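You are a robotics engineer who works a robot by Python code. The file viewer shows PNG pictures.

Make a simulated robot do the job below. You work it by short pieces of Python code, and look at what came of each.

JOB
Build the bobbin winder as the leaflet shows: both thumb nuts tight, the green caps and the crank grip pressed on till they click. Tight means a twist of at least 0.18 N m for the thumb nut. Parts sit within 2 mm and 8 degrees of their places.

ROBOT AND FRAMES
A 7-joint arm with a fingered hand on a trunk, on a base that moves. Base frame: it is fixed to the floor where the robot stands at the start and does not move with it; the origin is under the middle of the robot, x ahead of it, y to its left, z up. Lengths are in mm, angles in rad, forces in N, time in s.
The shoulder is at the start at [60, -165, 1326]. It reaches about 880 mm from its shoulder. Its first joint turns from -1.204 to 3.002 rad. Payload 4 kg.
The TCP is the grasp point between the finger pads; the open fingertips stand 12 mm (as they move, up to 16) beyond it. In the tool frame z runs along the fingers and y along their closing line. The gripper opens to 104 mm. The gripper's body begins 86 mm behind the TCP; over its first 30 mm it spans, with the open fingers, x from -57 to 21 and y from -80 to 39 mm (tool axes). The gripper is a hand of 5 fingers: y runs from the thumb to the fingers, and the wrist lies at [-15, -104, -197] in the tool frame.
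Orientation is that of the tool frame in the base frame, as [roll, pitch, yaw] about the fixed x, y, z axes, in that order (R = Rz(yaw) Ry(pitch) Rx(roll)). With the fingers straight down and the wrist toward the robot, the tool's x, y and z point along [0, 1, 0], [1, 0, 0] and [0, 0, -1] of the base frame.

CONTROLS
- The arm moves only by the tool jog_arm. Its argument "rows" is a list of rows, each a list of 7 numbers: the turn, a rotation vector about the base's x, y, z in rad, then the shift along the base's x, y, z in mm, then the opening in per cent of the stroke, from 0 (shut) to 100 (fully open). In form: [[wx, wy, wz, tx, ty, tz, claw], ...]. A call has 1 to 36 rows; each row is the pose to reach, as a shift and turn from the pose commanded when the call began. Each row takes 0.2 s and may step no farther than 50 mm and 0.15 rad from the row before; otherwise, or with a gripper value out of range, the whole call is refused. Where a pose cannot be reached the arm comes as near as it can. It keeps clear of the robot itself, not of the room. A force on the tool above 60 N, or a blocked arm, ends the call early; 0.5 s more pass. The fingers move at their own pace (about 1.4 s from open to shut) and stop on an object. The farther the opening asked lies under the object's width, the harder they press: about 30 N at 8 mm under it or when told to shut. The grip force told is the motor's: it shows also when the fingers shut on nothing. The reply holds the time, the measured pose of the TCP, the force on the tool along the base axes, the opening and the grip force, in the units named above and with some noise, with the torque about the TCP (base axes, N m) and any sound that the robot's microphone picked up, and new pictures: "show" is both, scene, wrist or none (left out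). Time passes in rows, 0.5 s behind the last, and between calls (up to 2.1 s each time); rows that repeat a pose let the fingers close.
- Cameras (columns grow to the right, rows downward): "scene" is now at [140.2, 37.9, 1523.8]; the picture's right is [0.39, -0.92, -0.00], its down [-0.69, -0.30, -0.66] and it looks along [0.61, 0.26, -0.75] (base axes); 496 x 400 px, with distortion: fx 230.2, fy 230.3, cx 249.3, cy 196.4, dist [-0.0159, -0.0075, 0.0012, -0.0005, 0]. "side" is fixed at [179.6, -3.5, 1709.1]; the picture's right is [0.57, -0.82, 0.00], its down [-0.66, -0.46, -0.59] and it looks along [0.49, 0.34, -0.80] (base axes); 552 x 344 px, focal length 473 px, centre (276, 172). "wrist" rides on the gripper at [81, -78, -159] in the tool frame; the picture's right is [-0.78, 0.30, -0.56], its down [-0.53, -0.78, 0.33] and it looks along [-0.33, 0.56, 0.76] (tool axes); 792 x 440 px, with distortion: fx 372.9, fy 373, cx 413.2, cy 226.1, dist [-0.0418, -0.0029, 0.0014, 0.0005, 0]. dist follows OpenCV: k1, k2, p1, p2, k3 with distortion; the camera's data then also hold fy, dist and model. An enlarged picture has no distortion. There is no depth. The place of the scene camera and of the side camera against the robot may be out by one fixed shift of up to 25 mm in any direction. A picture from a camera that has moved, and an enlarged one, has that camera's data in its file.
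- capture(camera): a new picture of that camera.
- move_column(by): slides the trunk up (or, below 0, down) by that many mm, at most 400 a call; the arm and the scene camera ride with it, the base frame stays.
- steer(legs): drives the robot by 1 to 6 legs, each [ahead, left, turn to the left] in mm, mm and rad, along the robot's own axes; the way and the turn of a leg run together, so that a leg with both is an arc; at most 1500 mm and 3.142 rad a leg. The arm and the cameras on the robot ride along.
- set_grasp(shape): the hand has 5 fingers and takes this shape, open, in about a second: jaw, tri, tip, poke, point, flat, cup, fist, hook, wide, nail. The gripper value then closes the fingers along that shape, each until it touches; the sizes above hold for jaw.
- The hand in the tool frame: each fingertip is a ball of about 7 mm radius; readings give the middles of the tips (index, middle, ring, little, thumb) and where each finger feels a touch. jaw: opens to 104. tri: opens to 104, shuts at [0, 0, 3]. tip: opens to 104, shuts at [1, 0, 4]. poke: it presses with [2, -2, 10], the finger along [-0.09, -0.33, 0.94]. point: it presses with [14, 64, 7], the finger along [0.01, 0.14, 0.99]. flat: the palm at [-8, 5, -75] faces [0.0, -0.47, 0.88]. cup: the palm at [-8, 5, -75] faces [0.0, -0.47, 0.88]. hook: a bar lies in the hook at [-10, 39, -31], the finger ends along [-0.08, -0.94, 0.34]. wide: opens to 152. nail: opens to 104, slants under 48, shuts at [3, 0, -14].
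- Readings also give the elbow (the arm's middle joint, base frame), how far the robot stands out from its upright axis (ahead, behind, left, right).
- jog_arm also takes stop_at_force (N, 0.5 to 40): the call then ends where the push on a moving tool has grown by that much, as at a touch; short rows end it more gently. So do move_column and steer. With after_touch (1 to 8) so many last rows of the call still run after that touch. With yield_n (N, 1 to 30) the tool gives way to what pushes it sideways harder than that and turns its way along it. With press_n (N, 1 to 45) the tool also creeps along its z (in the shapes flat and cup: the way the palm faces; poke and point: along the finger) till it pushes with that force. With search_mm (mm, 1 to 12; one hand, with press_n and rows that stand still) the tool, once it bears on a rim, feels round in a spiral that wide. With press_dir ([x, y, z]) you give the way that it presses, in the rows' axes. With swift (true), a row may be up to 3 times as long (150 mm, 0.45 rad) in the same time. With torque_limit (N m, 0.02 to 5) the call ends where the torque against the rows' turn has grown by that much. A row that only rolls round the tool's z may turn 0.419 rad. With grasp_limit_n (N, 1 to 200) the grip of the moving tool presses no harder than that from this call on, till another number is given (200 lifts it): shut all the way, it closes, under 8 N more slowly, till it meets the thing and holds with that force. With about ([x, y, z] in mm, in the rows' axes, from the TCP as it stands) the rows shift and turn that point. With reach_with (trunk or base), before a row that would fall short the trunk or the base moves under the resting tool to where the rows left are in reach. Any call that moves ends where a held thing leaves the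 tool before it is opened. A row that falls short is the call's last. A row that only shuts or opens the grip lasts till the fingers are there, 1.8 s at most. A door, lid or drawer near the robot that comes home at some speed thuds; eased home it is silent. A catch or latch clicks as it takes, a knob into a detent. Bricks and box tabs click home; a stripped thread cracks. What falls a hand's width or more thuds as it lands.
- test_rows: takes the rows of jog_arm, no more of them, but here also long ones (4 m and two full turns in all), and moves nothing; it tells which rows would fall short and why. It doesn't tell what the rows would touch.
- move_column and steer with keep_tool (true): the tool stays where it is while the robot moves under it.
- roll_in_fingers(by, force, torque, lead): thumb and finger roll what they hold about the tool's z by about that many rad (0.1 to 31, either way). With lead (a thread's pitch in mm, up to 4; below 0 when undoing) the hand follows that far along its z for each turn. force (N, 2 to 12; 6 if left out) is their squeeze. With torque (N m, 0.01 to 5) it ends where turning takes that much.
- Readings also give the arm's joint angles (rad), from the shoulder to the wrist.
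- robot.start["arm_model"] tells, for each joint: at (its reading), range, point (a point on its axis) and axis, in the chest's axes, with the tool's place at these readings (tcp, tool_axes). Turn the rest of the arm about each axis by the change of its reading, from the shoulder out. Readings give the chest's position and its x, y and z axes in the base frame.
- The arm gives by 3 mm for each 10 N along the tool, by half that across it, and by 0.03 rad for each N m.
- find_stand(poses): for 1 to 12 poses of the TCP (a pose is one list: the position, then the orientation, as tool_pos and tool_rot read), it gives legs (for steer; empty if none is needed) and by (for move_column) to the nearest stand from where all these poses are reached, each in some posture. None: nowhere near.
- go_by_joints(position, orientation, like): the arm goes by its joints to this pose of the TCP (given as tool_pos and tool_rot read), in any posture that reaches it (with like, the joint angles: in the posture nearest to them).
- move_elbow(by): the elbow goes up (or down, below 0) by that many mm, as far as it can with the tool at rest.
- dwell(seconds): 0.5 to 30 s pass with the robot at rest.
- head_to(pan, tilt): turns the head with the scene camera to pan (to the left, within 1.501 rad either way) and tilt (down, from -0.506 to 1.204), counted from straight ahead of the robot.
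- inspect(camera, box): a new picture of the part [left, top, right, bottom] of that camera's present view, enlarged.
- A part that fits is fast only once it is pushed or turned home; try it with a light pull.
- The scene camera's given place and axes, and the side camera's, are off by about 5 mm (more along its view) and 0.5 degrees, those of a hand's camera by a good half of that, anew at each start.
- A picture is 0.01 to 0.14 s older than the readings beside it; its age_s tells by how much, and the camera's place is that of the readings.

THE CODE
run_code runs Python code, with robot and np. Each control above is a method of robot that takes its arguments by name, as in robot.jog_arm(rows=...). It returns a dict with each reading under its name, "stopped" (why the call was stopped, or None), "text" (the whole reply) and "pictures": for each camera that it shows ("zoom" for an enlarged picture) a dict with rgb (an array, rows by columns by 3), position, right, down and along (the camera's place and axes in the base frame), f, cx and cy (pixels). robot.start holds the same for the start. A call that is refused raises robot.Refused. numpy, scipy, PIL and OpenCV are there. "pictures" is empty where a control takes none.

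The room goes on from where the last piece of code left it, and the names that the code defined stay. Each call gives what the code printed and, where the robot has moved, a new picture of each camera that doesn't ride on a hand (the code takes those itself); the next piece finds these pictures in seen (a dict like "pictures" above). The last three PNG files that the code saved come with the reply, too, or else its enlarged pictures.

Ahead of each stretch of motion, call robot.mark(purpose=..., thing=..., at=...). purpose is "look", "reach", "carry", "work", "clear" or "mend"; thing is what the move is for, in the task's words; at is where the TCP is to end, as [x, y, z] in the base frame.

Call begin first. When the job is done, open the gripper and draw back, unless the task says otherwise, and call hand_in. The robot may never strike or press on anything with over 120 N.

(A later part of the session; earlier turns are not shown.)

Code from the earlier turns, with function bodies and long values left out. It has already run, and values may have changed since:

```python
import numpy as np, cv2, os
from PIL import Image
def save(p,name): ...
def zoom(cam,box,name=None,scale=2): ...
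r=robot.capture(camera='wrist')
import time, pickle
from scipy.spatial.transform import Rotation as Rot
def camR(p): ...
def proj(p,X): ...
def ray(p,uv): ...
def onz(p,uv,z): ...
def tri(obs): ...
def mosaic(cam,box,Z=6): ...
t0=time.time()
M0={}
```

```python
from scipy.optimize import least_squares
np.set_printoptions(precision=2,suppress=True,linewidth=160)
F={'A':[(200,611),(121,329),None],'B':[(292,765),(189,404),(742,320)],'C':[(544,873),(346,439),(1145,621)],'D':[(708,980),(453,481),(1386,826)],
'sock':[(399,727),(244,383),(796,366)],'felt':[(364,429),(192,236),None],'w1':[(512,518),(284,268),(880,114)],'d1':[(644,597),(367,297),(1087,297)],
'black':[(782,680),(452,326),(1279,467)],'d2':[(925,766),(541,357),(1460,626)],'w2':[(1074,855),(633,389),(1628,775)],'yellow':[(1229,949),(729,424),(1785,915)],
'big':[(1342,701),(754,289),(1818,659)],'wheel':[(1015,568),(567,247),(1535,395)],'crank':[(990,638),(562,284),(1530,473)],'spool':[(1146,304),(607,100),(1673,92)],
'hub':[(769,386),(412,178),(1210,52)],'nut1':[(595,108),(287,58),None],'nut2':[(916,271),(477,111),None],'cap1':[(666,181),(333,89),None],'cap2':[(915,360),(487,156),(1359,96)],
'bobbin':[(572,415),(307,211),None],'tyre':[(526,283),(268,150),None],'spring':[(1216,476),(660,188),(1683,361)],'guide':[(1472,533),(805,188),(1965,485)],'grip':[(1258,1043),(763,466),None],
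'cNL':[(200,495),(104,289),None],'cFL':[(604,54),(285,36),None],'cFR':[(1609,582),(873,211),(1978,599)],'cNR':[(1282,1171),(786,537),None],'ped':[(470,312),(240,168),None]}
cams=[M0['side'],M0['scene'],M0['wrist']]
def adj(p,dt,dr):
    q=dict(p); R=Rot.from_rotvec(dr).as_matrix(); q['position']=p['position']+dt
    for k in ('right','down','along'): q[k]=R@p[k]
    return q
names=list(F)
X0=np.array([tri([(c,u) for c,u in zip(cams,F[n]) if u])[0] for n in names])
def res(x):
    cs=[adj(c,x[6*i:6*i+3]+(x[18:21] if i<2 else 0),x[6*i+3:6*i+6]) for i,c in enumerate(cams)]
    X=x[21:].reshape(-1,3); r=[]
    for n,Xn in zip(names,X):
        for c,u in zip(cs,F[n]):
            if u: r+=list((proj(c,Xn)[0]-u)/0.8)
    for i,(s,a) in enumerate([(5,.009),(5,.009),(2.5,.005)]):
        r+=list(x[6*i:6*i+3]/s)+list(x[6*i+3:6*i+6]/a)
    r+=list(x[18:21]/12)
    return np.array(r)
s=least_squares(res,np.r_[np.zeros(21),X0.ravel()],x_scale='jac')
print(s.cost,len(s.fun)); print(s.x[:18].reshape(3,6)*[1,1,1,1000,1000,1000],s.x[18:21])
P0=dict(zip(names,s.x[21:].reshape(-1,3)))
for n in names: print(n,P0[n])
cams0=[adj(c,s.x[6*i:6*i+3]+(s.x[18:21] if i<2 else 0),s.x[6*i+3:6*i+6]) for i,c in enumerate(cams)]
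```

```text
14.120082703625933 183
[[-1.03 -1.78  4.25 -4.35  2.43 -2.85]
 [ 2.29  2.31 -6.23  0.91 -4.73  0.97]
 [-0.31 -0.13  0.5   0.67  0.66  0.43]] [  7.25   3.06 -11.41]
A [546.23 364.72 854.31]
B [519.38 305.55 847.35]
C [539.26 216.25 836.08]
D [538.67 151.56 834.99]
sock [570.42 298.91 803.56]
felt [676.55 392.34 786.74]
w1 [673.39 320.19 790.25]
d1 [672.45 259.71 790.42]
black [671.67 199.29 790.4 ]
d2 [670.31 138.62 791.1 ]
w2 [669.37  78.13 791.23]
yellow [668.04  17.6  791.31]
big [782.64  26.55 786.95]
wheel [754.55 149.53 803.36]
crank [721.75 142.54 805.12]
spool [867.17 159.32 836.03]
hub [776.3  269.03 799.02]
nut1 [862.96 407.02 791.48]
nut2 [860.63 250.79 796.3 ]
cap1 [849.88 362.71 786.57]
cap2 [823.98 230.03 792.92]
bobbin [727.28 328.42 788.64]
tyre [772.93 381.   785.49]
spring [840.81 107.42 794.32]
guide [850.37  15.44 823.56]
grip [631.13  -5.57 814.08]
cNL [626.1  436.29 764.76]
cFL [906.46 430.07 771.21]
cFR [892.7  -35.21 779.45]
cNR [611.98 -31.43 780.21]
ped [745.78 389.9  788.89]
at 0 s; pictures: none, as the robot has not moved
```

```python
def res2(x):
    r=res(x); X=dict(zip(names,x[21:].reshape(-1,3)))
    e=[]
    zc=[X[k][2] for k in('cNL','cFL','cFR','cNR')]; e+=list((np.array(zc)-np.mean(zc))/0.3)
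    zp=[X[k][2] for k in('felt','w1','d1','black','d2','w2','yellow')]; e+=list((np.array(zp)-np.mean(zp))/0.4)
    e+=[(X['nut1'][2]-X['nut2'][2])/.2,(X['cap1'][2]-X['cap2'][2])/.2]
    return np.r_[r,e]
s=least_squares(res2,s.x,x_scale='jac')
print(s.cost); print(s.x[:18].reshape(3,6)*[1,1,1,1000,1000,1000],s.x[18:21])
P0=dict(zip(names,s.x[21:].reshape(-1,3)))
for n in names: print(n,P0[n])
cams0=[adj(c,s.x[6*i:6*i+3]+(s.x[18:21] if i<2 else 0),s.x[6*i+3:6*i+6]) for i,c in enumerate(cams)]
sc=robot.start['pictures']['scene']
zt=P0['cNL'][2]-6
print('table corners',onz(sc,[(86,203),(417,342),(413,200)],zt))
print('legs',onz(sc,[(157,275),(330,360)],0))
print('lamp',onz(sc,[(360,243)],zt+10))
print('leaflet',onz(cams0[0],[(228,359),(513,76)],zt))
for poses in ([[863,407,785,np.pi,0,np.pi/2],[850,15,820,np.pi,0,np.pi/2],[520,305,860,np.pi,0,np.pi/2],[630,-5,800,np.pi,0,np.pi/2],[546,365,930,np.pi,0,np.pi/2]],):
    print(robot.find_stand(poses=poses)['text'])
```

```text
18.19659161032056
[[-0.72 -0.92  4.85 -3.85  3.44 -3.29]
 [ 1.84  1.52 -7.08  4.66 -4.94 -0.27]
 [-0.28 -0.15  0.56  4.45  3.46  0.94]] [  6.44   3.49 -12.85]
A [544.04 365.22 855.67]
B [517.79 306.72 847.31]
C [537.74 217.66 835.57]
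D [537.22 153.08 834.2 ]
sock [568.91 300.3  803.16]
felt [673.32 392.29 789.31]
w1 [672.09 321.7  789.35]
d1 [671.17 261.25 789.32]
black [670.31 200.87 789.2 ]
d2 [669.24 140.22 789.4 ]
w2 [668.32  79.75 789.33]
yellow [666.99  19.23 789.23]
big [782.02  28.09 784.29]
wheel [753.59 151.11 801.45]
crank [720.7  144.11 803.33]
spool [866.55 160.81 833.73]
hub [775.23 270.59 797.52]
nut1 [857.56 405.98 795.69]
nut2 [858.79 252.01 795.69]
cap1 [844.36 361.87 790.99]
cap2 [823.16 231.65 790.99]
bobbin [724.34 328.92 790.24]
tyre [769.3  380.94 787.98]
spring [840.24 108.99 791.8 ]
guide [850.02  16.85 820.64]
grip [631.19  -4.04 809.9 ]
cNL [618.91 432.15 775.76]
cFL [900.58 428.76 775.8 ]
cFR [892.82 -33.86 775.85]
cNR [611.99 -29.93 775.8 ]
ped [742.21 389.78 791.48]
table corners [[ 438.5   927.84  769.76]
 [ 430.17 -356.77  769.76]
 [1008.82 -363.99  769.76]]
legs [[ 469.03  861.42    0.  ]
 [ 449.62 -309.37    0.  ]]
lamp [[ 690.69 -167.84  779.76]]
leaflet [[680.27 466.29 769.76]
 [871.93 457.15 769.76]]
legs: [[375.0, 300.0, 0.0]]
by: 0.0
at 0 s; pictures: scene, side
```

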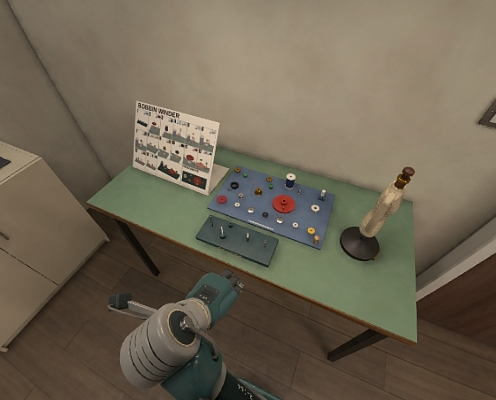

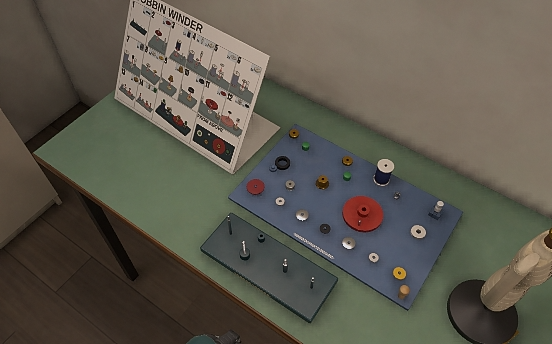

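```python
AM=robot.start['arm_model']
q0=np.array(AM['at']); rng=np.array(AM['range']); PT=np.array(AM['point']); AX=np.array(AM['axis']); AX/=np.linalg.norm(AX,axis=1)[:,None]
TCP0=np.array(AM['tcp']); TR0=np.array(AM['tool_axes']).T
def fk(q):
    R=np.eye(3); t=np.zeros(3); pts=[]; axs=[]
    for i in range(7):
        pts.append(R@PT[i]+t); axs.append(R@AX[i])
        Ri=Rot.from_rotvec(AX[i]*(q[i]-q0[i])).as_matrix(); ti=PT[i]-Ri@PT[i]
        t=R@ti+t; R=R@Ri
    return R@TCP0+t,R@TR0,np.array(pts),np.array(axs)
Rdown=np.array([[0,1,0],[1,0,0],[0,0,-1.]]).T
def Ryaw(a): return Rot.from_rotvec([0,0,np.radians(a)]).as_matrix()@Rdown
def ik(p,R,chest,qs,w=0.3):
    mid=rng.mean(1); half=(rng[:,1]-rng[:,0])/2
    def f(q):
        P,Rr,_,_=fk(q)
        return np.r_[(P+chest-p),200*Rot.from_matrix(Rr@R.T).as_rotvec(),w*3*((q-mid)/half)**3]
    s=least_squares(f,np.clip(qs,rng[:,0]+1e-3,rng[:,1]-1e-3),bounds=(rng[:,0],rng[:,1]))
    return s.x,np.linalg.norm(s.fun[:6]),np.minimum(s.x-rng[:,0],rng[:,1]-s.x)
print('leaflet top right',tri([(robot.start['pictures']['side'],(270,54)),(sc,(220,122))]))
print('leaflet top right on y=462', [c['position']+ray(c,u)[0]*(462-c['position'][1])/ray(c,u)[0][1] for c,u in [(robot.start['pictures']['side'],(270,54)),(sc,(220,122))]])
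T=[('A',[544,365,930],0),('A',[544,365,795],0),('B',[518,307,850],0),('D',[537,153,795],0),('nut1',[858,406,790],45),('guide',[850,17,815],0),('grip',[631,-4,800],0),('felt',[673,392,787],20),('spool',[867,161,820],0)]
for ch in ([170,300,1326],[170,330,1250],[170,330,1400],[120,330,1250],[200,330,1326]):
    print(ch)
    for n,p,a in T:
        q,e,m=ik(np.array(p),Ryaw(a),np.array(ch),np.array([.5,.3,-1,1.5,-.5,-1.2,1.]))
        print('  ',n,q,round(e,1),round(m.min(),2),m.argmin(),(fk(q)[2][3]+ch).round())
```

```text
leaflet top right (array([ 830.96,  460.25, 1047.15]), [3.5001783187754074, 3.5001783187753226])
leaflet top right on y=462 [array([ 827.9 ,  462.  , 1050.16]), array([ 840.17,  462.  , 1040.51])]
[170, 300, 1326]
   A [ 0.03  0.06 -0.84  2.11 -0.41 -1.63  0.73] 0.0 0.38 5 [254. 130. 986.]
   A [ 0.09  0.22 -1.01  1.77 -0.37 -1.3   1.09] 0.0 0.62 1 [270.  78. 993.]
   B [-0.1   0.3  -0.82  2.08 -0.36 -1.37  0.88] 0.0 0.43 3 [210.  50. 997.]
   D [ 0.01  0.83 -0.89  2.   -0.11 -1.01  1.19] 0.0 0.51 3 [ 244. -104. 1084.]
   nut1 [ 0.99 -0.23 -1.12  0.12  1.4  -0.47 -0.76] 19.8 0.09 3 [ 508.  229. 1154.]
   guide [ 0.75  0.53 -0.83  0.84  0.76 -0.65  0.23] 0.0 0.81 3 [ 443.  -25. 1115.]
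   grip [ 0.18  1.04 -0.82  1.68  0.35 -0.62  0.92] 0.0 0.83 3 [ 276. -151. 1147.]
   felt [ 0.57  0.23 -1.23  1.39  0.12 -0.96  0.9 ] 0.0 0.64 1 [ 415.   74. 1047.]
   spool [ 0.84  0.35 -1.05  0.86  0.53 -0.73  0.64] 0.0 0.75 1 [ 479.   35. 1117.]
[170, 330, 1250]
   A [ 0.04 -0.05 -0.71  2.3  -0.43 -1.83  0.49] 0.0 0.18 5 [259. 196. 912.]
   A [ 0.    0.21 -0.84  2.04 -0.34 -1.45  0.85] 0.0 0.48 3 [244. 108. 914.]
   B [-0.15  0.24 -0.65  2.32 -0.31 -1.54  0.64] 0.0 0.2 3 [194.  97. 918.]
   D [ 0.1   1.04 -0.9   2.22  0.05 -1.09  1.23] 0.0 0.29 3 [ 259. -121. 1068.]
   nut1 [ 1.03  0.02 -1.21  0.59  1.22 -0.68 -0.36] 0.0 0.42 1 [ 525.  176. 1082.]
   guide [ 0.8   0.69 -0.84  1.05  0.84 -0.79  0.26] 0.0 1.01 3 [ 433.  -39. 1069.]
   grip [ 0.24  1.25 -0.82  1.84  0.54 -0.65  0.9 ] 0.0 0.67 3 [ 271. -153. 1137.]
   felt [ 0.65  0.37 -1.22  1.66  0.25 -1.13  0.89] 0.0 0.77 1 [431.  59. 997.]
   spool [ 0.89  0.5  -1.02  1.11  0.61 -0.9   0.62] 0.0 0.9 1 [ 473.   16. 1065.]
[170, 330, 1400]
   A [ 0.01  0.23 -0.86  2.   -0.34 -1.42  0.89] 0.0 0.51 3 [ 246.  102. 1066.]
   A [ 0.1   0.28 -1.05  1.57 -0.39 -1.09  1.23] 0.0 0.68 1 [ 272.   88. 1071.]
   B [-0.06  0.43 -0.9   1.9  -0.34 -1.16  1.08] 0.0 0.62 3 [ 224.   36. 1085.]
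   D [-0.02  0.78 -0.89  1.74 -0.2  -0.78  1.24] 0.0 0.77 3 [ 236.  -63. 1147.]
   nut1 [ 0.89 -0.18 -1.15  0.12  1.57 -0.33 -0.96] 48.6 0.09 3 [ 491.  243. 1197.]
   guide [ 0.88  0.28 -0.68  0.12  1.24 -0.37 -0.57] 4.3 0.09 3 [ 493.   82. 1201.]
   grip [ 0.16  0.91 -0.81  1.39  0.37 -0.42  0.79] 0.0 1.13 3 [ 278.  -95. 1185.]
   felt [ 0.5   0.22 -1.2   1.17  0.06 -0.74  0.89] 0.0 0.62 1 [ 396.  111. 1108.]
   spool [ 0.86  0.18 -1.05  0.35  0.75 -0.41  0.33] 0.0 0.32 3 [ 492.  122. 1188.]
[120, 330, 1250]
   A [ 1.34  0.45 -1.78  2.18  0.59 -1.59  1.81] 0.0 0.34 3 [ 485.   36. 1175.]
   A [ 0.21  0.26 -0.91  1.92 -0.19 -1.46  0.94] 0.0 0.55 5 [260.  92. 927.]
   B [ 0.04  0.29 -0.68  2.2  -0.17 -1.56  0.72] 0.0 0.31 3 [209.  79. 922.]
   D [ 0.22  0.98 -0.9   2.1   0.17 -1.08  1.13] 0.0 0.41 3 [ 236. -108. 1055.]
   nut1 [ 1.11 -0.19 -0.88  0.12  1.22 -0.61 -0.77] 20.5 0.09 3 [ 482.  244. 1116.]
   guide [ 0.94  0.51 -0.82  0.68  0.91 -0.74  0.03] 0.0 0.64 3 [ 433.   12. 1083.]
   grip [ 0.35  1.12 -0.79  1.69  0.66 -0.71  0.7 ] 0.0 0.82 3 [ 248. -135. 1104.]
   felt [ 0.74  0.33 -1.22  1.49  0.34 -1.05  0.83] 0.0 0.73 1 [ 406.   74. 1013.]
   spool [ 1.01  0.35 -1.04  0.75  0.72 -0.79  0.45] 0.0 0.72 3 [ 460.   65. 1085.]
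[200, 330, 1326]
   A [-0.11  0.09 -0.78  2.23 -0.45 -1.59  0.66] 0.0 0.28 3 [235. 147. 987.]
   A [-0.04  0.28 -0.95  1.88 -0.42 -1.27  1.05] 0.0 0.63 3 [258.  86. 995.]
   B [-0.2   0.4  -0.8   2.17 -0.37 -1.33  0.9 ] 0.0 0.34 3 [ 210.   47. 1010.]
   D [-0.03  0.96 -0.94  2.05 -0.16 -0.95  1.32] 0.0 0.46 3 [ 264. -104. 1118.]
   nut1 [ 0.93 -0.04 -1.2   0.44  1.27 -0.55 -0.52] 0.0 0.36 1 [ 534.  198. 1128.]
   guide [ 0.65  0.63 -0.76  0.98  0.77 -0.66  0.22] 0.0 0.94 3 [ 441.  -25. 1110.]
   grip [ 0.13  1.16 -0.85  1.72  0.3  -0.53  1.03] 0.0 0.8 3 [ 291. -140. 1178.]
   felt [ 0.46  0.32 -1.16  1.54  0.07 -0.99  0.86] 0.0 0.73 1 [ 411.   74. 1035.]
   spool [ 0.74  0.47 -0.97  1.05  0.49 -0.78  0.64] 0.0 0.87 1 [ 478.   27. 1104.]
at 0 s; pictures: none, as the robot has not moved
```

```python
LOG=[]
def show(r,keys=('stopped','time','tool_pos','tool_rot','force','torque','finger_gap','gripper_force')):
    LOG.append({k:v for k,v in r.items() if k!='pictures'})
    print(r['text'])
robot.mark(purpose='reach',thing='red felt disc',at=[445,550,980])
r=robot.steer(legs=[[190,370,0]]); show(r)
r=robot.set_grasp(shape='tip'); show(r)
w=robot.capture(camera='wrist'); save(w['pictures']['wrist'],'c.png'); print(w.keys())
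```

```text
time: 3.0
tool_pos: [441.8, 552.3, 980.5]
tool_rot: [-3.14, 0.001, 1.574]
force: [-0.7, -0.4, 0.4]
torque: [0.01, -0.03, -0.06]
finger_gap: 103.8
gripper_force: 0.2
shape: jaw
fingertips: [[5.2, 57.5, 3.3], [-10.9, 59.0, 4.3], [-28.0, 59.3, 0.3], [-42.6, 56.5, -19.1], [0.0, -58.4, 2.3]]
joint angles: [0.119, -0.155, -1.339, 2.059, -0.609, -1.998, 1.021]
elbow: [290.8, 277.2, 995.0]
trunk travel left (down, up): [-821.0, 89.0]
robot x, y, heading: [191.0, 371.8, 0.0]
stands out: [331.0, 240.0, 240.0, 240.0]
chest position: [188.5, 369.3, 1326.1]
chest axes: [[1.0, 0.0038, -0.0008], [-0.0038, 1.0, 0.0], [0.0008, 0.0001, 1.0]]
head pan, tilt: [0.405, 0.85]
time: 3.9
tool_pos: [441.7, 552.3, 980.7]
tool_rot: [-3.14, -0.001, 1.574]
force: [-0.3, 0.3, 1.0]
torque: [0.02, 0.01, 0.01]
finger_gap: 103.0
gripper_force: 0.1
shape: tip
fingertips: [[1.1, 58.1, 3.6], [-8.9, -4.0, -46.0], [-25.4, -6.9, -51.9], [-37.4, -8.6, -56.6], [0.0, -58.4, 2.3]]
joint angles: [0.119, -0.155, -1.339, 2.059, -0.609, -2.0, 1.021]
elbow: [290.8, 277.2, 995.0]
trunk travel left (down, up): [-821.0, 89.0]
robot x, y, heading: [191.2, 372.1, 0.0]
stands out: [322.0, 240.0, 240.0, 240.0]
chest position: [188.5, 369.3, 1326.1]
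chest axes: [[1.0, 0.0039, -0.0007], [-0.0039, 1.0, 0.0002], [0.0007, -0.0002, 1.0]]
head pan, tilt: [0.405, 0.85]
dict_keys(['stopped', 'text', 'taken', 'pictures'])
at 4 s; pictures: scene, side, c.png
```

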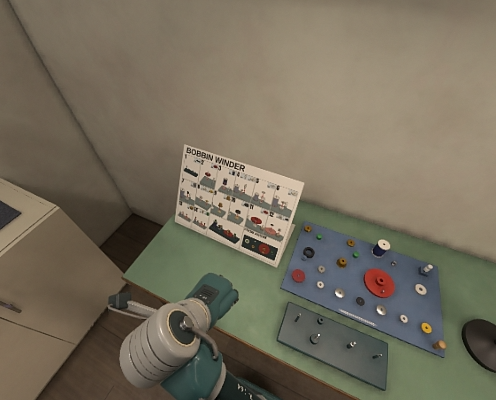

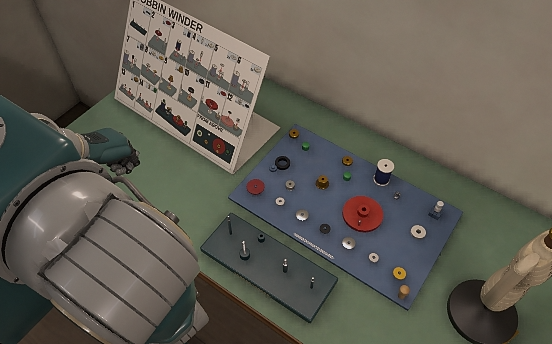

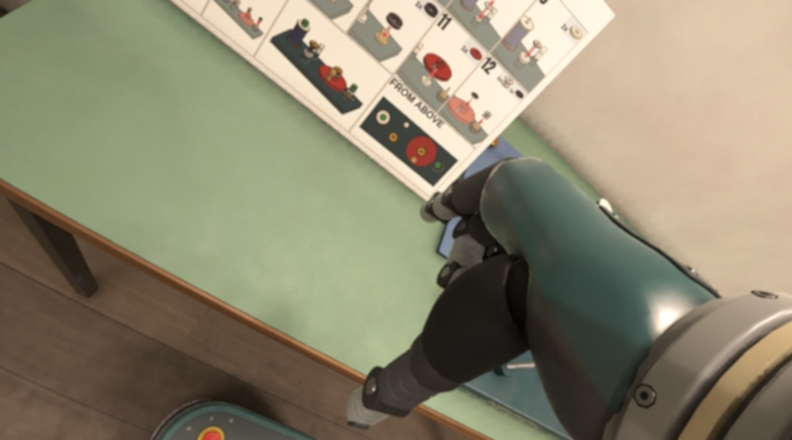

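```python
L1=mosaic('wrist',[255,0,600,200]); save(L1,'l1.png')
M1={}
M1['scene']=mosaic('scene',[272,218,452,395]); save(M1['scene'],'b.png')
print(L1['rgb'].shape)
```

```text
(1238, 2157, 3)
at 4 s; pictures: b.png
```

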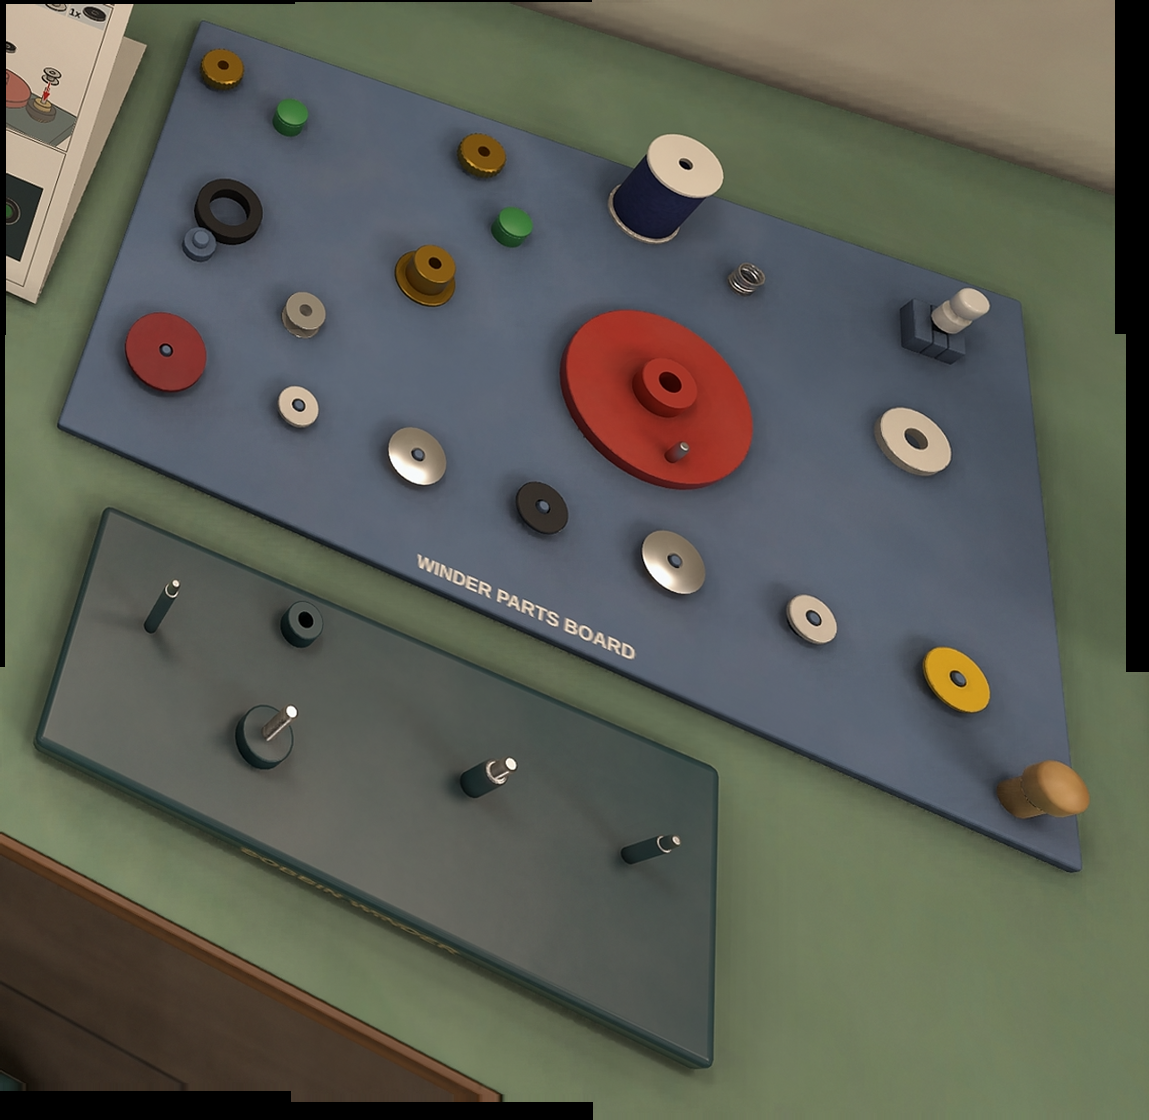

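View /workdir/runs/start0/l1.png

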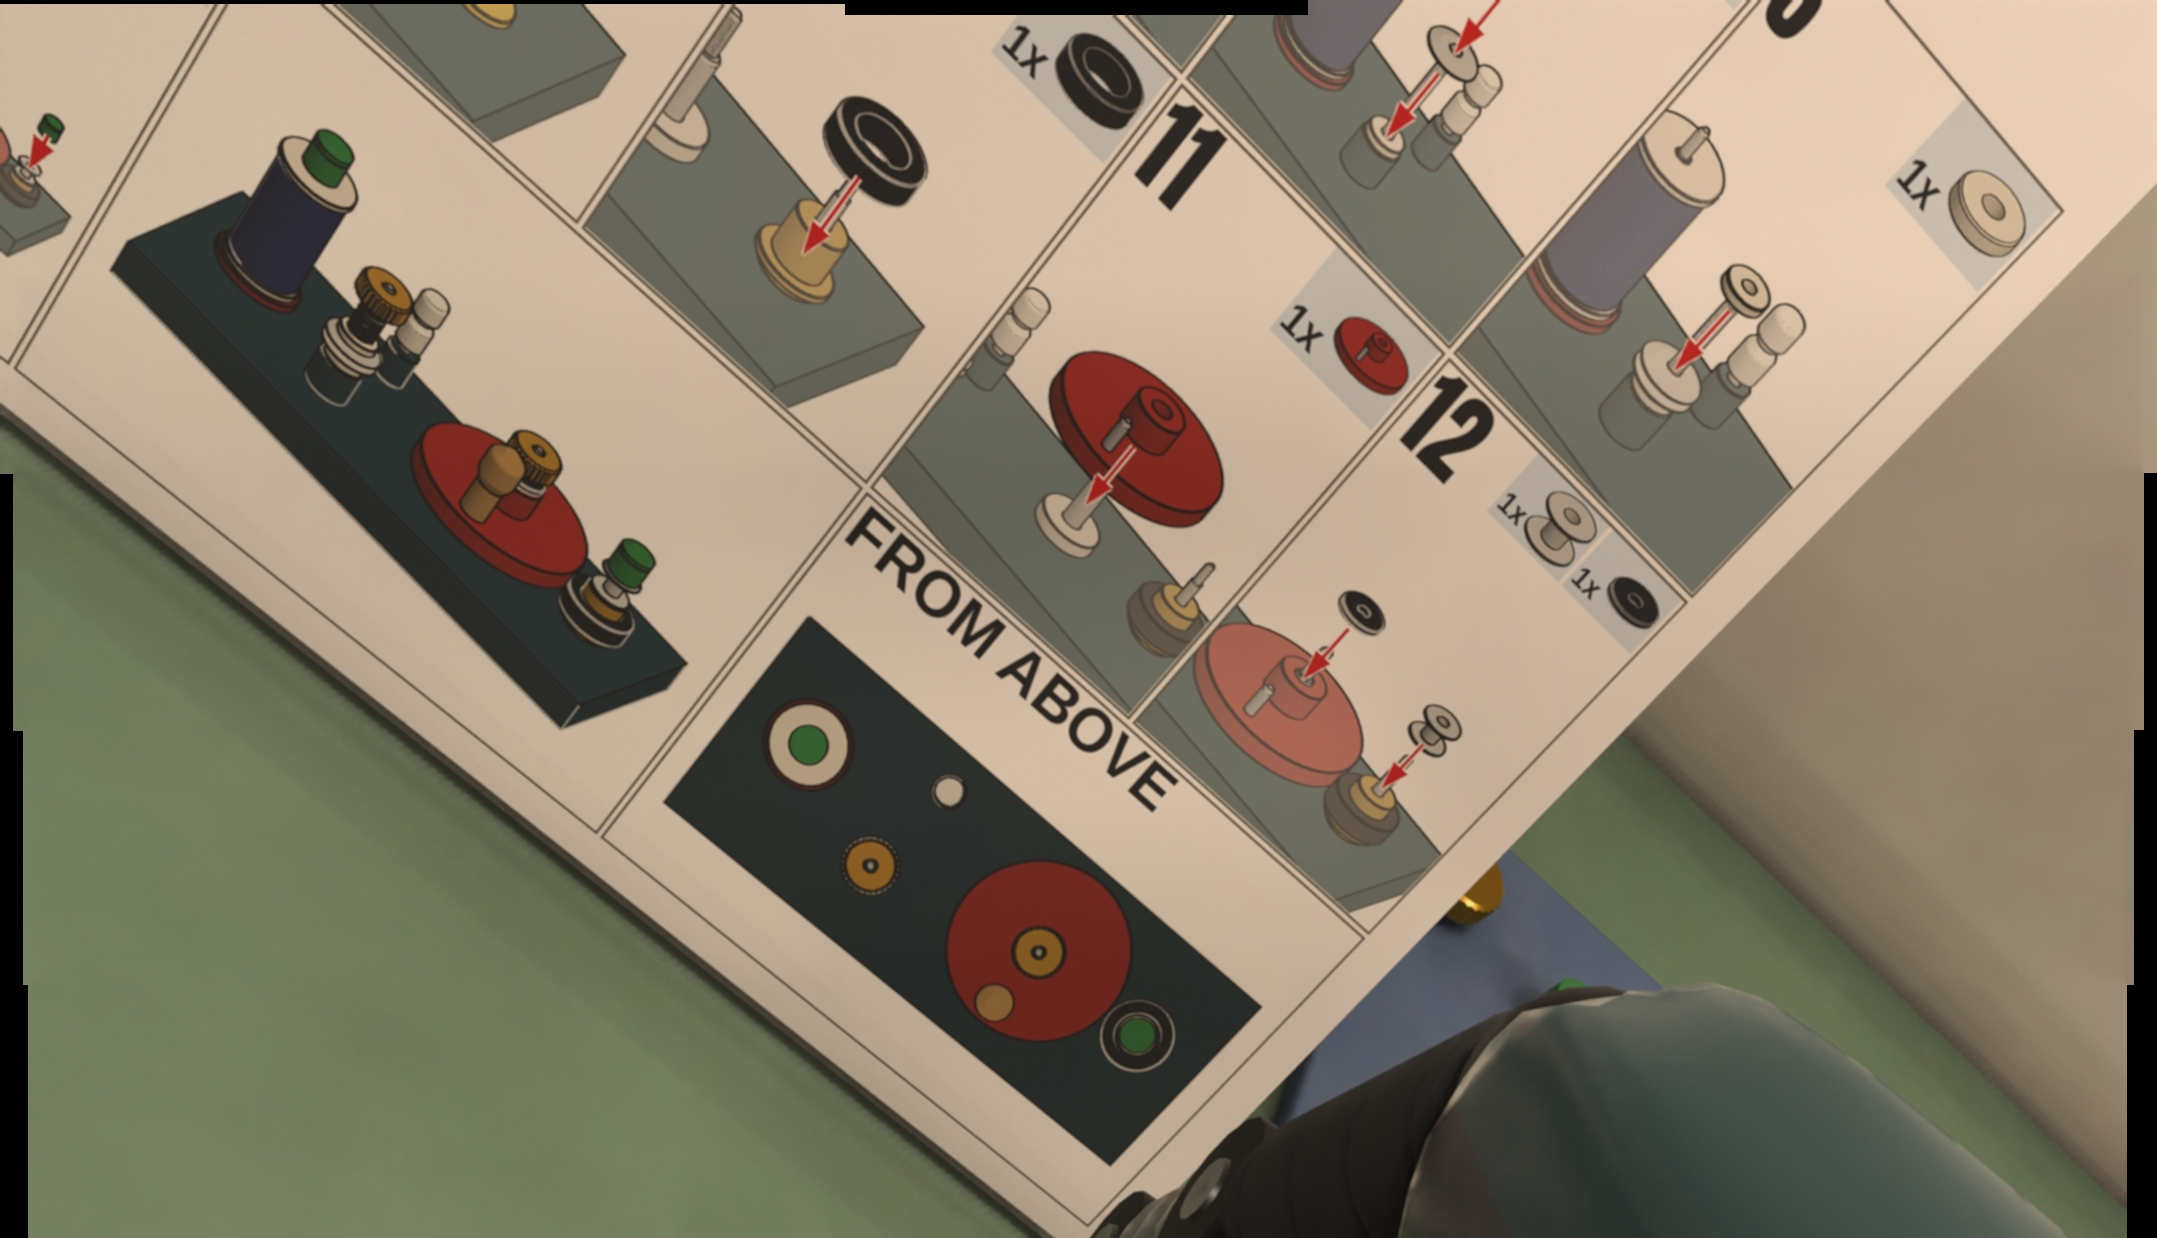

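```python
S1=dict(A=(176,582),B=(291,711),C=(511,764),D=(677,840),sock=(306,620),felt=(166,350),w1=(299,405),d1=(418,453),black=(543,506),d2=(675,561),w2=(814,618),yellow=(959,678),big=(916,439),wheel=(670,382),crank=(685,446),spool=(686,164),hub=(435,263),nut1=(223,65),nut2=(484,152),cap1=(292,111),cap2=(515,221),bobbin=(306,310),tyre=(229,207),spring=(750,275),guide=(972,301),grip=(1064,788),cNL=(58,426),cFL=(202,19),cFR=(1022,301),cNR=(1082,866),ped=(201,236))
for n in names: F[n]=F[n][:3]+[S1[n]]
cams=[M0['side'],M0['scene'],M0['wrist'],M1['scene']]
print(M0['scene']['position'],M1['scene']['position'])
def mk(x):
    return [adj(cams[0],x[0:3]+x[18:21],x[3:6]),adj(cams[1],x[6:9]+x[18:21],x[9:12]),adj(cams[2],x[12:15],x[15:18]),adj(cams[3],x[6:9]+x[18:21]+x[21:24],x[9:12]+x[24:27])]
def res3(x):
    cs=mk(x); X=dict(zip(names,x[27:].reshape(-1,3))); r=[]
    for n in names:
        for c,u in zip(cs,F[n]):
            if u: r+=list((proj(c,X[n])[0]-u)/(0.7 if n not in('grip','guide','spring','cap1','cap2','tyre') and n[0]!='c' else 1.5))
    for i,(s_,a) in enumerate([(5,.009),(5,.009),(2.5,.005)]):
        r+=list(x[6*i:6*i+3]/s_)+list(x[6*i+3:6*i+6]/a)
    r+=list(x[18:21]/12)+list(x[21:24]/0.7)+list(x[24:27]/0.001)
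    zc=[X[k][2] for k in('cNL','cFL','cFR','cNR')]; r+=list((np.array(zc)-np.mean(zc))/0.3)
    r+=[(X['nut1'][2]-X['nut2'][2])/.2,(X['cap1'][2]-X['cap2'][2])/.2,(X['w1'][2]-X['w2'][2])/.2,(X['d1'][2]-X['d2'][2])/.2]
    return np.array(r)
s3=least_squares(res3,np.r_[s.x[:21],np.zeros(6),s.x[21:]],x_scale='jac')
print(s3.cost,len(s3.fun)); print(s3.x[:18].reshape(3,6)*[1,1,1,1000,1000,1000],s3.x[18:24],s3.x[24:27]*1000)
P0=dict(zip(names,s3.x[27:].reshape(-1,3)))
for n in names: print(n,P0[n])
cams0=mk(s3.x)
# leaflet top view
Hm=cv2.getPerspectiveTransform(np.float32([(809,616),(1262,1007),(1110,1166),(663,802)]),np.float32([(0,0),(300,0),(300,120),(0,120)]))
print(cv2.perspectiveTransform(np.float32([[(808,745),(949,791),(870,866),(1039,952),(994,1002),(1137,1036)]]),Hm))
print(onz(cams0[0],[(217,586),(861,984),(692,1243),(31,799)],P0['sock'][2]-16))
```

```text
[ 140.2   37.9 1523.8] [ 327.9  408.4 1523.8]
33.24563578044987 259
[[-1.63 -1.26  2.27 -2.33  2.54 -2.97]
 [ 2.79  2.28 -5.26  3.98 -3.22  0.08]
 [-0.29 -0.26  0.75  5.81  3.71  1.75]] [  6.69   5.91 -17.23   0.06   0.02   0.08] [-0.39 -0.43 -0.16]
A [539.12 363.63 861.14]
B [513.98 306.77 850.65]
C [533.79 218.68 838.93]
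D [533.53 154.8  837.3 ]
sock [564.59 300.55 806.89]
felt [668.4  391.94 792.4 ]
w1 [666.93 321.86 793.  ]
d1 [666.26 262.1  792.81]
black [665.25 202.3  792.65]
d2 [664.1  142.29 792.87]
w2 [663.05  82.44 792.98]
yellow [662.13  22.52 792.45]
big [775.67  31.35 787.82]
wheel [747.57 153.07 804.86]
crank [715.04 146.05 806.79]
spool [859.35 162.67 836.81]
hub [768.96 271.32 801.08]
nut1 [853.85 407.36 795.  ]
nut2 [854.84 254.12 795.02]
cap1 [837.77 361.88 794.47]
cap2 [816.49 232.8  794.48]
bobbin [718.78 329.11 793.55]
tyre [764.29 381.23 789.99]
spring [833.55 111.55 795.  ]
guide [842.7   20.22 823.92]
grip [623.34  -0.39 818.01]
cNL [614.08 431.45 779.3 ]
cFL [893.59 428.1  779.32]
cFR [885.54 -30.09 779.37]
cNR [608.19 -26.22 779.32]
ped [739.69 391.37 790.43]
[[[ 37.67  49.28]
  [105.04  20.72]
  [ 99.03  76.73]
  [193.16  54.32]
  [193.06  90.43]
  [261.65  55.  ]]]
[[581.06 395.93 790.89]
 [580.48 119.65 790.89]
 [473.12 119.76 790.89]
 [474.25 396.1  790.89]]
at 4 s; pictures: none, as the robot has not moved
```

```python
ST={'r':r,'claw':100.0}
def Rtool(r=None):
    r=r or ST['r']; return Rot.from_euler('xyz',r['tool_rot']).as_matrix()
def Ptool(r=None):
    r=r or ST['r']; return np.array(r['tool_pos'],float)
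def brief(r):
    ST['r']=r; LOG.append({k:v for k,v in r.items() if k!='pictures'})
    known=('time','tool_pos','tool_rot','force','torque','finger_gap','gripper_force','shape','fingertips','joint angles','elbow','trunk travel','robot x','stands out','chest','head pan')
    R=Rtool(r); e=Rot.from_matrix(R@Rdown.T).as_rotvec()
    print(f"t={r['time']} pos={r['tool_pos']} rot(deg)={np.degrees(e).round(2)} F={r['force']} T={r['torque']} gap={r['finger_gap']} gf={r['gripper_force']} tips={r['fingertips'][0]},{r['fingertips'][4]} q={r['joint angles']}")
    for l in r['text'].split('\n'):
        if not l.startswith(known): print('   >>',l)
    return r
def pct(g): return float(np.clip(g/104*100,0,100))
def path_rows(wps,R1=None,gap=None,vmax=40,wmax=0.12,rnd=25,gapspan=(0,0.7),rotspan=(0,0.9),nmin=2):
    p0=Ptool(); R0=Rtool()
    pts=[p0]+[np.array(w,float) for w in wps]
    # round the corners
    dense=[pts[0]]
    for i in range(1,len(pts)-1):
        a,b,c=pts[i-1],pts[i],pts[i+1]; la,lc=np.linalg.norm(b-a),np.linalg.norm(c-b)
        ra=min(rnd,la*0.5); rc=min(rnd,lc*0.5)
        A=b+(a-b)/max(la,1e-6)*ra; C=b+(c-b)/max(lc,1e-6)*rc
        for t in np.linspace(0,1,12): dense.append((1-t)**2*A+2*t*(1-t)*b+t*t*C)
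    dense.append(pts[-1]); dense=np.array(dense)
    sarc=np.r_[0,np.cumsum(np.linalg.norm(np.diff(dense,axis=0),axis=1))]; L=sarc[-1]
    rv=np.zeros(3) if R1 is None else Rot.from_matrix(R1@R0.T).as_rotvec()
    c0=ST['claw']; c1=c0 if gap is None else pct(gap)
    for n in range(nmin,37):
        t=np.arange(0,n+1)/n; u=0.5-0.5*np.cos(np.pi*t); u=0.75*u+0.25*t
        P=np.array([np.interp(u*L,sarc,dense[:,k]) for k in range(3)]).T
        ur=np.clip((u-rotspan[0])/(rotspan[1]-rotspan[0]),0,1)
        if np.max(np.diff(u))*L<=vmax and np.max(np.diff(ur))*np.linalg.norm(rv)<=wmax: break
    ug=np.clip((u-gapspan[0])/(gapspan[1]-gapspan[0]),0,1)
    return [list(map(float,np.r_[rv*ur[i],P[i]-p0,c0+(c1-c0)*ug[i]])) for i in range(1,n+1)]
def jog(rows,**kw):
    r=robot.jog_arm(rows=rows,**kw); ST['claw']=rows[-1][6]; return brief(r)
def go(wps,R1=None,gap=None,jk={},**kw):
    return jog(path_rows(wps,R1,gap,**kw),**jk)
WV=[]
def wrist_at(X,half=None,Z=6):
    # enlarged wrist view centred on a 3D point
    b=robot.capture(camera='wrist')['pictures']['wrist']
    u=proj(b,X)[0]; w=792/Z; h=440/Z
    x0=int(np.clip(u[0]-w/2,0,792-w)); y0=int(np.clip(u[1]-h/2,0,440-h))
    return robot.inspect(camera='wrist',box=[x0,y0,x0+int(w),y0+int(h)])['pictures']['zoom']
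robot.mark(purpose='reach',thing='red felt disc',at=[668,392,795])
rows=path_rows([[640,405,900],[668,392,850]],Ryaw(0),gap=56)
print(len(rows),robot.test_rows(rows=rows)['text'])
r=jog(rows)
w=robot.capture(camera='wrist'); save(w['pictures']['wrist'],'c.png')
```

```text
12 every row is in reach
fingertips at the last pose, as now bent (base frame): [[725.0, 393.0, 847.0], [663.0, 383.0, 896.0], [660.0, 367.0, 902.0], [658.0, 355.0, 907.0], [608.0, 392.0, 848.0]]
t=7.4 pos=[667.8, 391.2, 850.3] rot(deg)=[0.06 0.09 0.18] F=[0.2, 0.1, -0.1] T=[-0.01, -0.01, -0.04] gap=55.3 gf=0.0 tips=[0.1, 35.1, 3.7],[0.0, -35.9, 3.0] q=[0.349, 0.302, -0.937, 1.754, -0.072, -1.34, 0.984]
   >> joints allow a turn about the tool's z of: [1.222, -4.014]
at 7 s; pictures: scene, side, c.png
```

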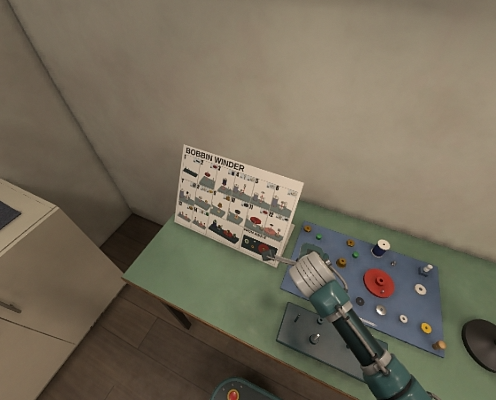

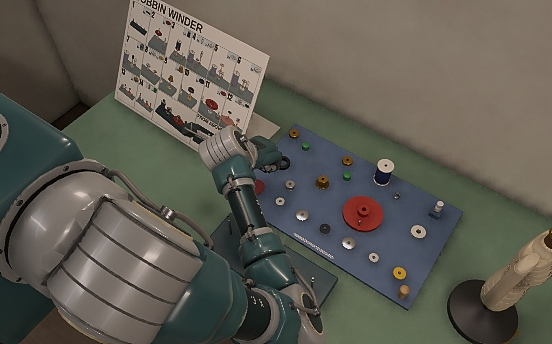

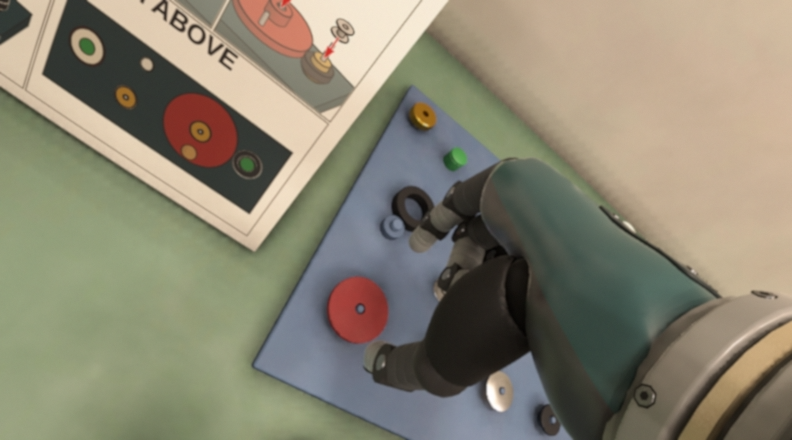

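```python
W2=mosaic('wrist',[240,78,575,438]); W2['r']=dict(LOG[-1]); print(W2['rgb'].shape)
def ov(p,pts=None,circ=None,scale=1,crop=None,name='a.png'):
    im=p['rgb']; x0=y0=0
    if crop is not None:
        x0,y0,x1,y1=[int(c) for c in crop]; x0=max(x0,0); y0=max(y0,0); im=im[y0:y1,x0:x1]
    im=cv2.resize(im,None,fx=scale,fy=scale,interpolation=cv2.INTER_CUBIC).copy()
    T=lambda u:((u-[x0,y0]+0.5)*scale-0.5)
    for X in (pts if pts is not None else []):
        u=T(proj(p,X)[0]); cv2.drawMarker(im,(int(round(u[0])),int(round(u[1]))),(0,255,255),cv2.MARKER_CROSS,9,1)
    for c in (circ or []):
        X,rad=c[:2]; a=np.linspace(0,2*np.pi,48,endpoint=False)
        if len(c)>2 and c[2]=='ball': e1,e2=np.linalg.svd((np.array(X)-p['position'])[None])[2][1:]
        else: e1,e2=np.array([1,0,0.]),np.array([0,1,0.])
        for u in T(proj(p,np.array(X)+rad*(np.cos(a)[:,None]*e1+np.sin(a)[:,None]*e2))):
            cv2.circle(im,(int(u[0]*16),int(u[1]*16)),14,(0,255,255),-1,cv2.LINE_AA,4)
    if name: Image.fromarray(im).save(name)
    return im
def tipsW(r=None):
    r=r or ST['r']; return [Ptool(r)+Rtool(r)@np.array(r['fingertips'][i]) for i in (0,4)]
_=ov(W2,pts=list(P0.values()),circ=[(t,7,'ball') for t in tipsW()],name='w.png')
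```

```text
(2199, 2070, 3)
at 7 s; pictures: none, as the robot has not moved
```

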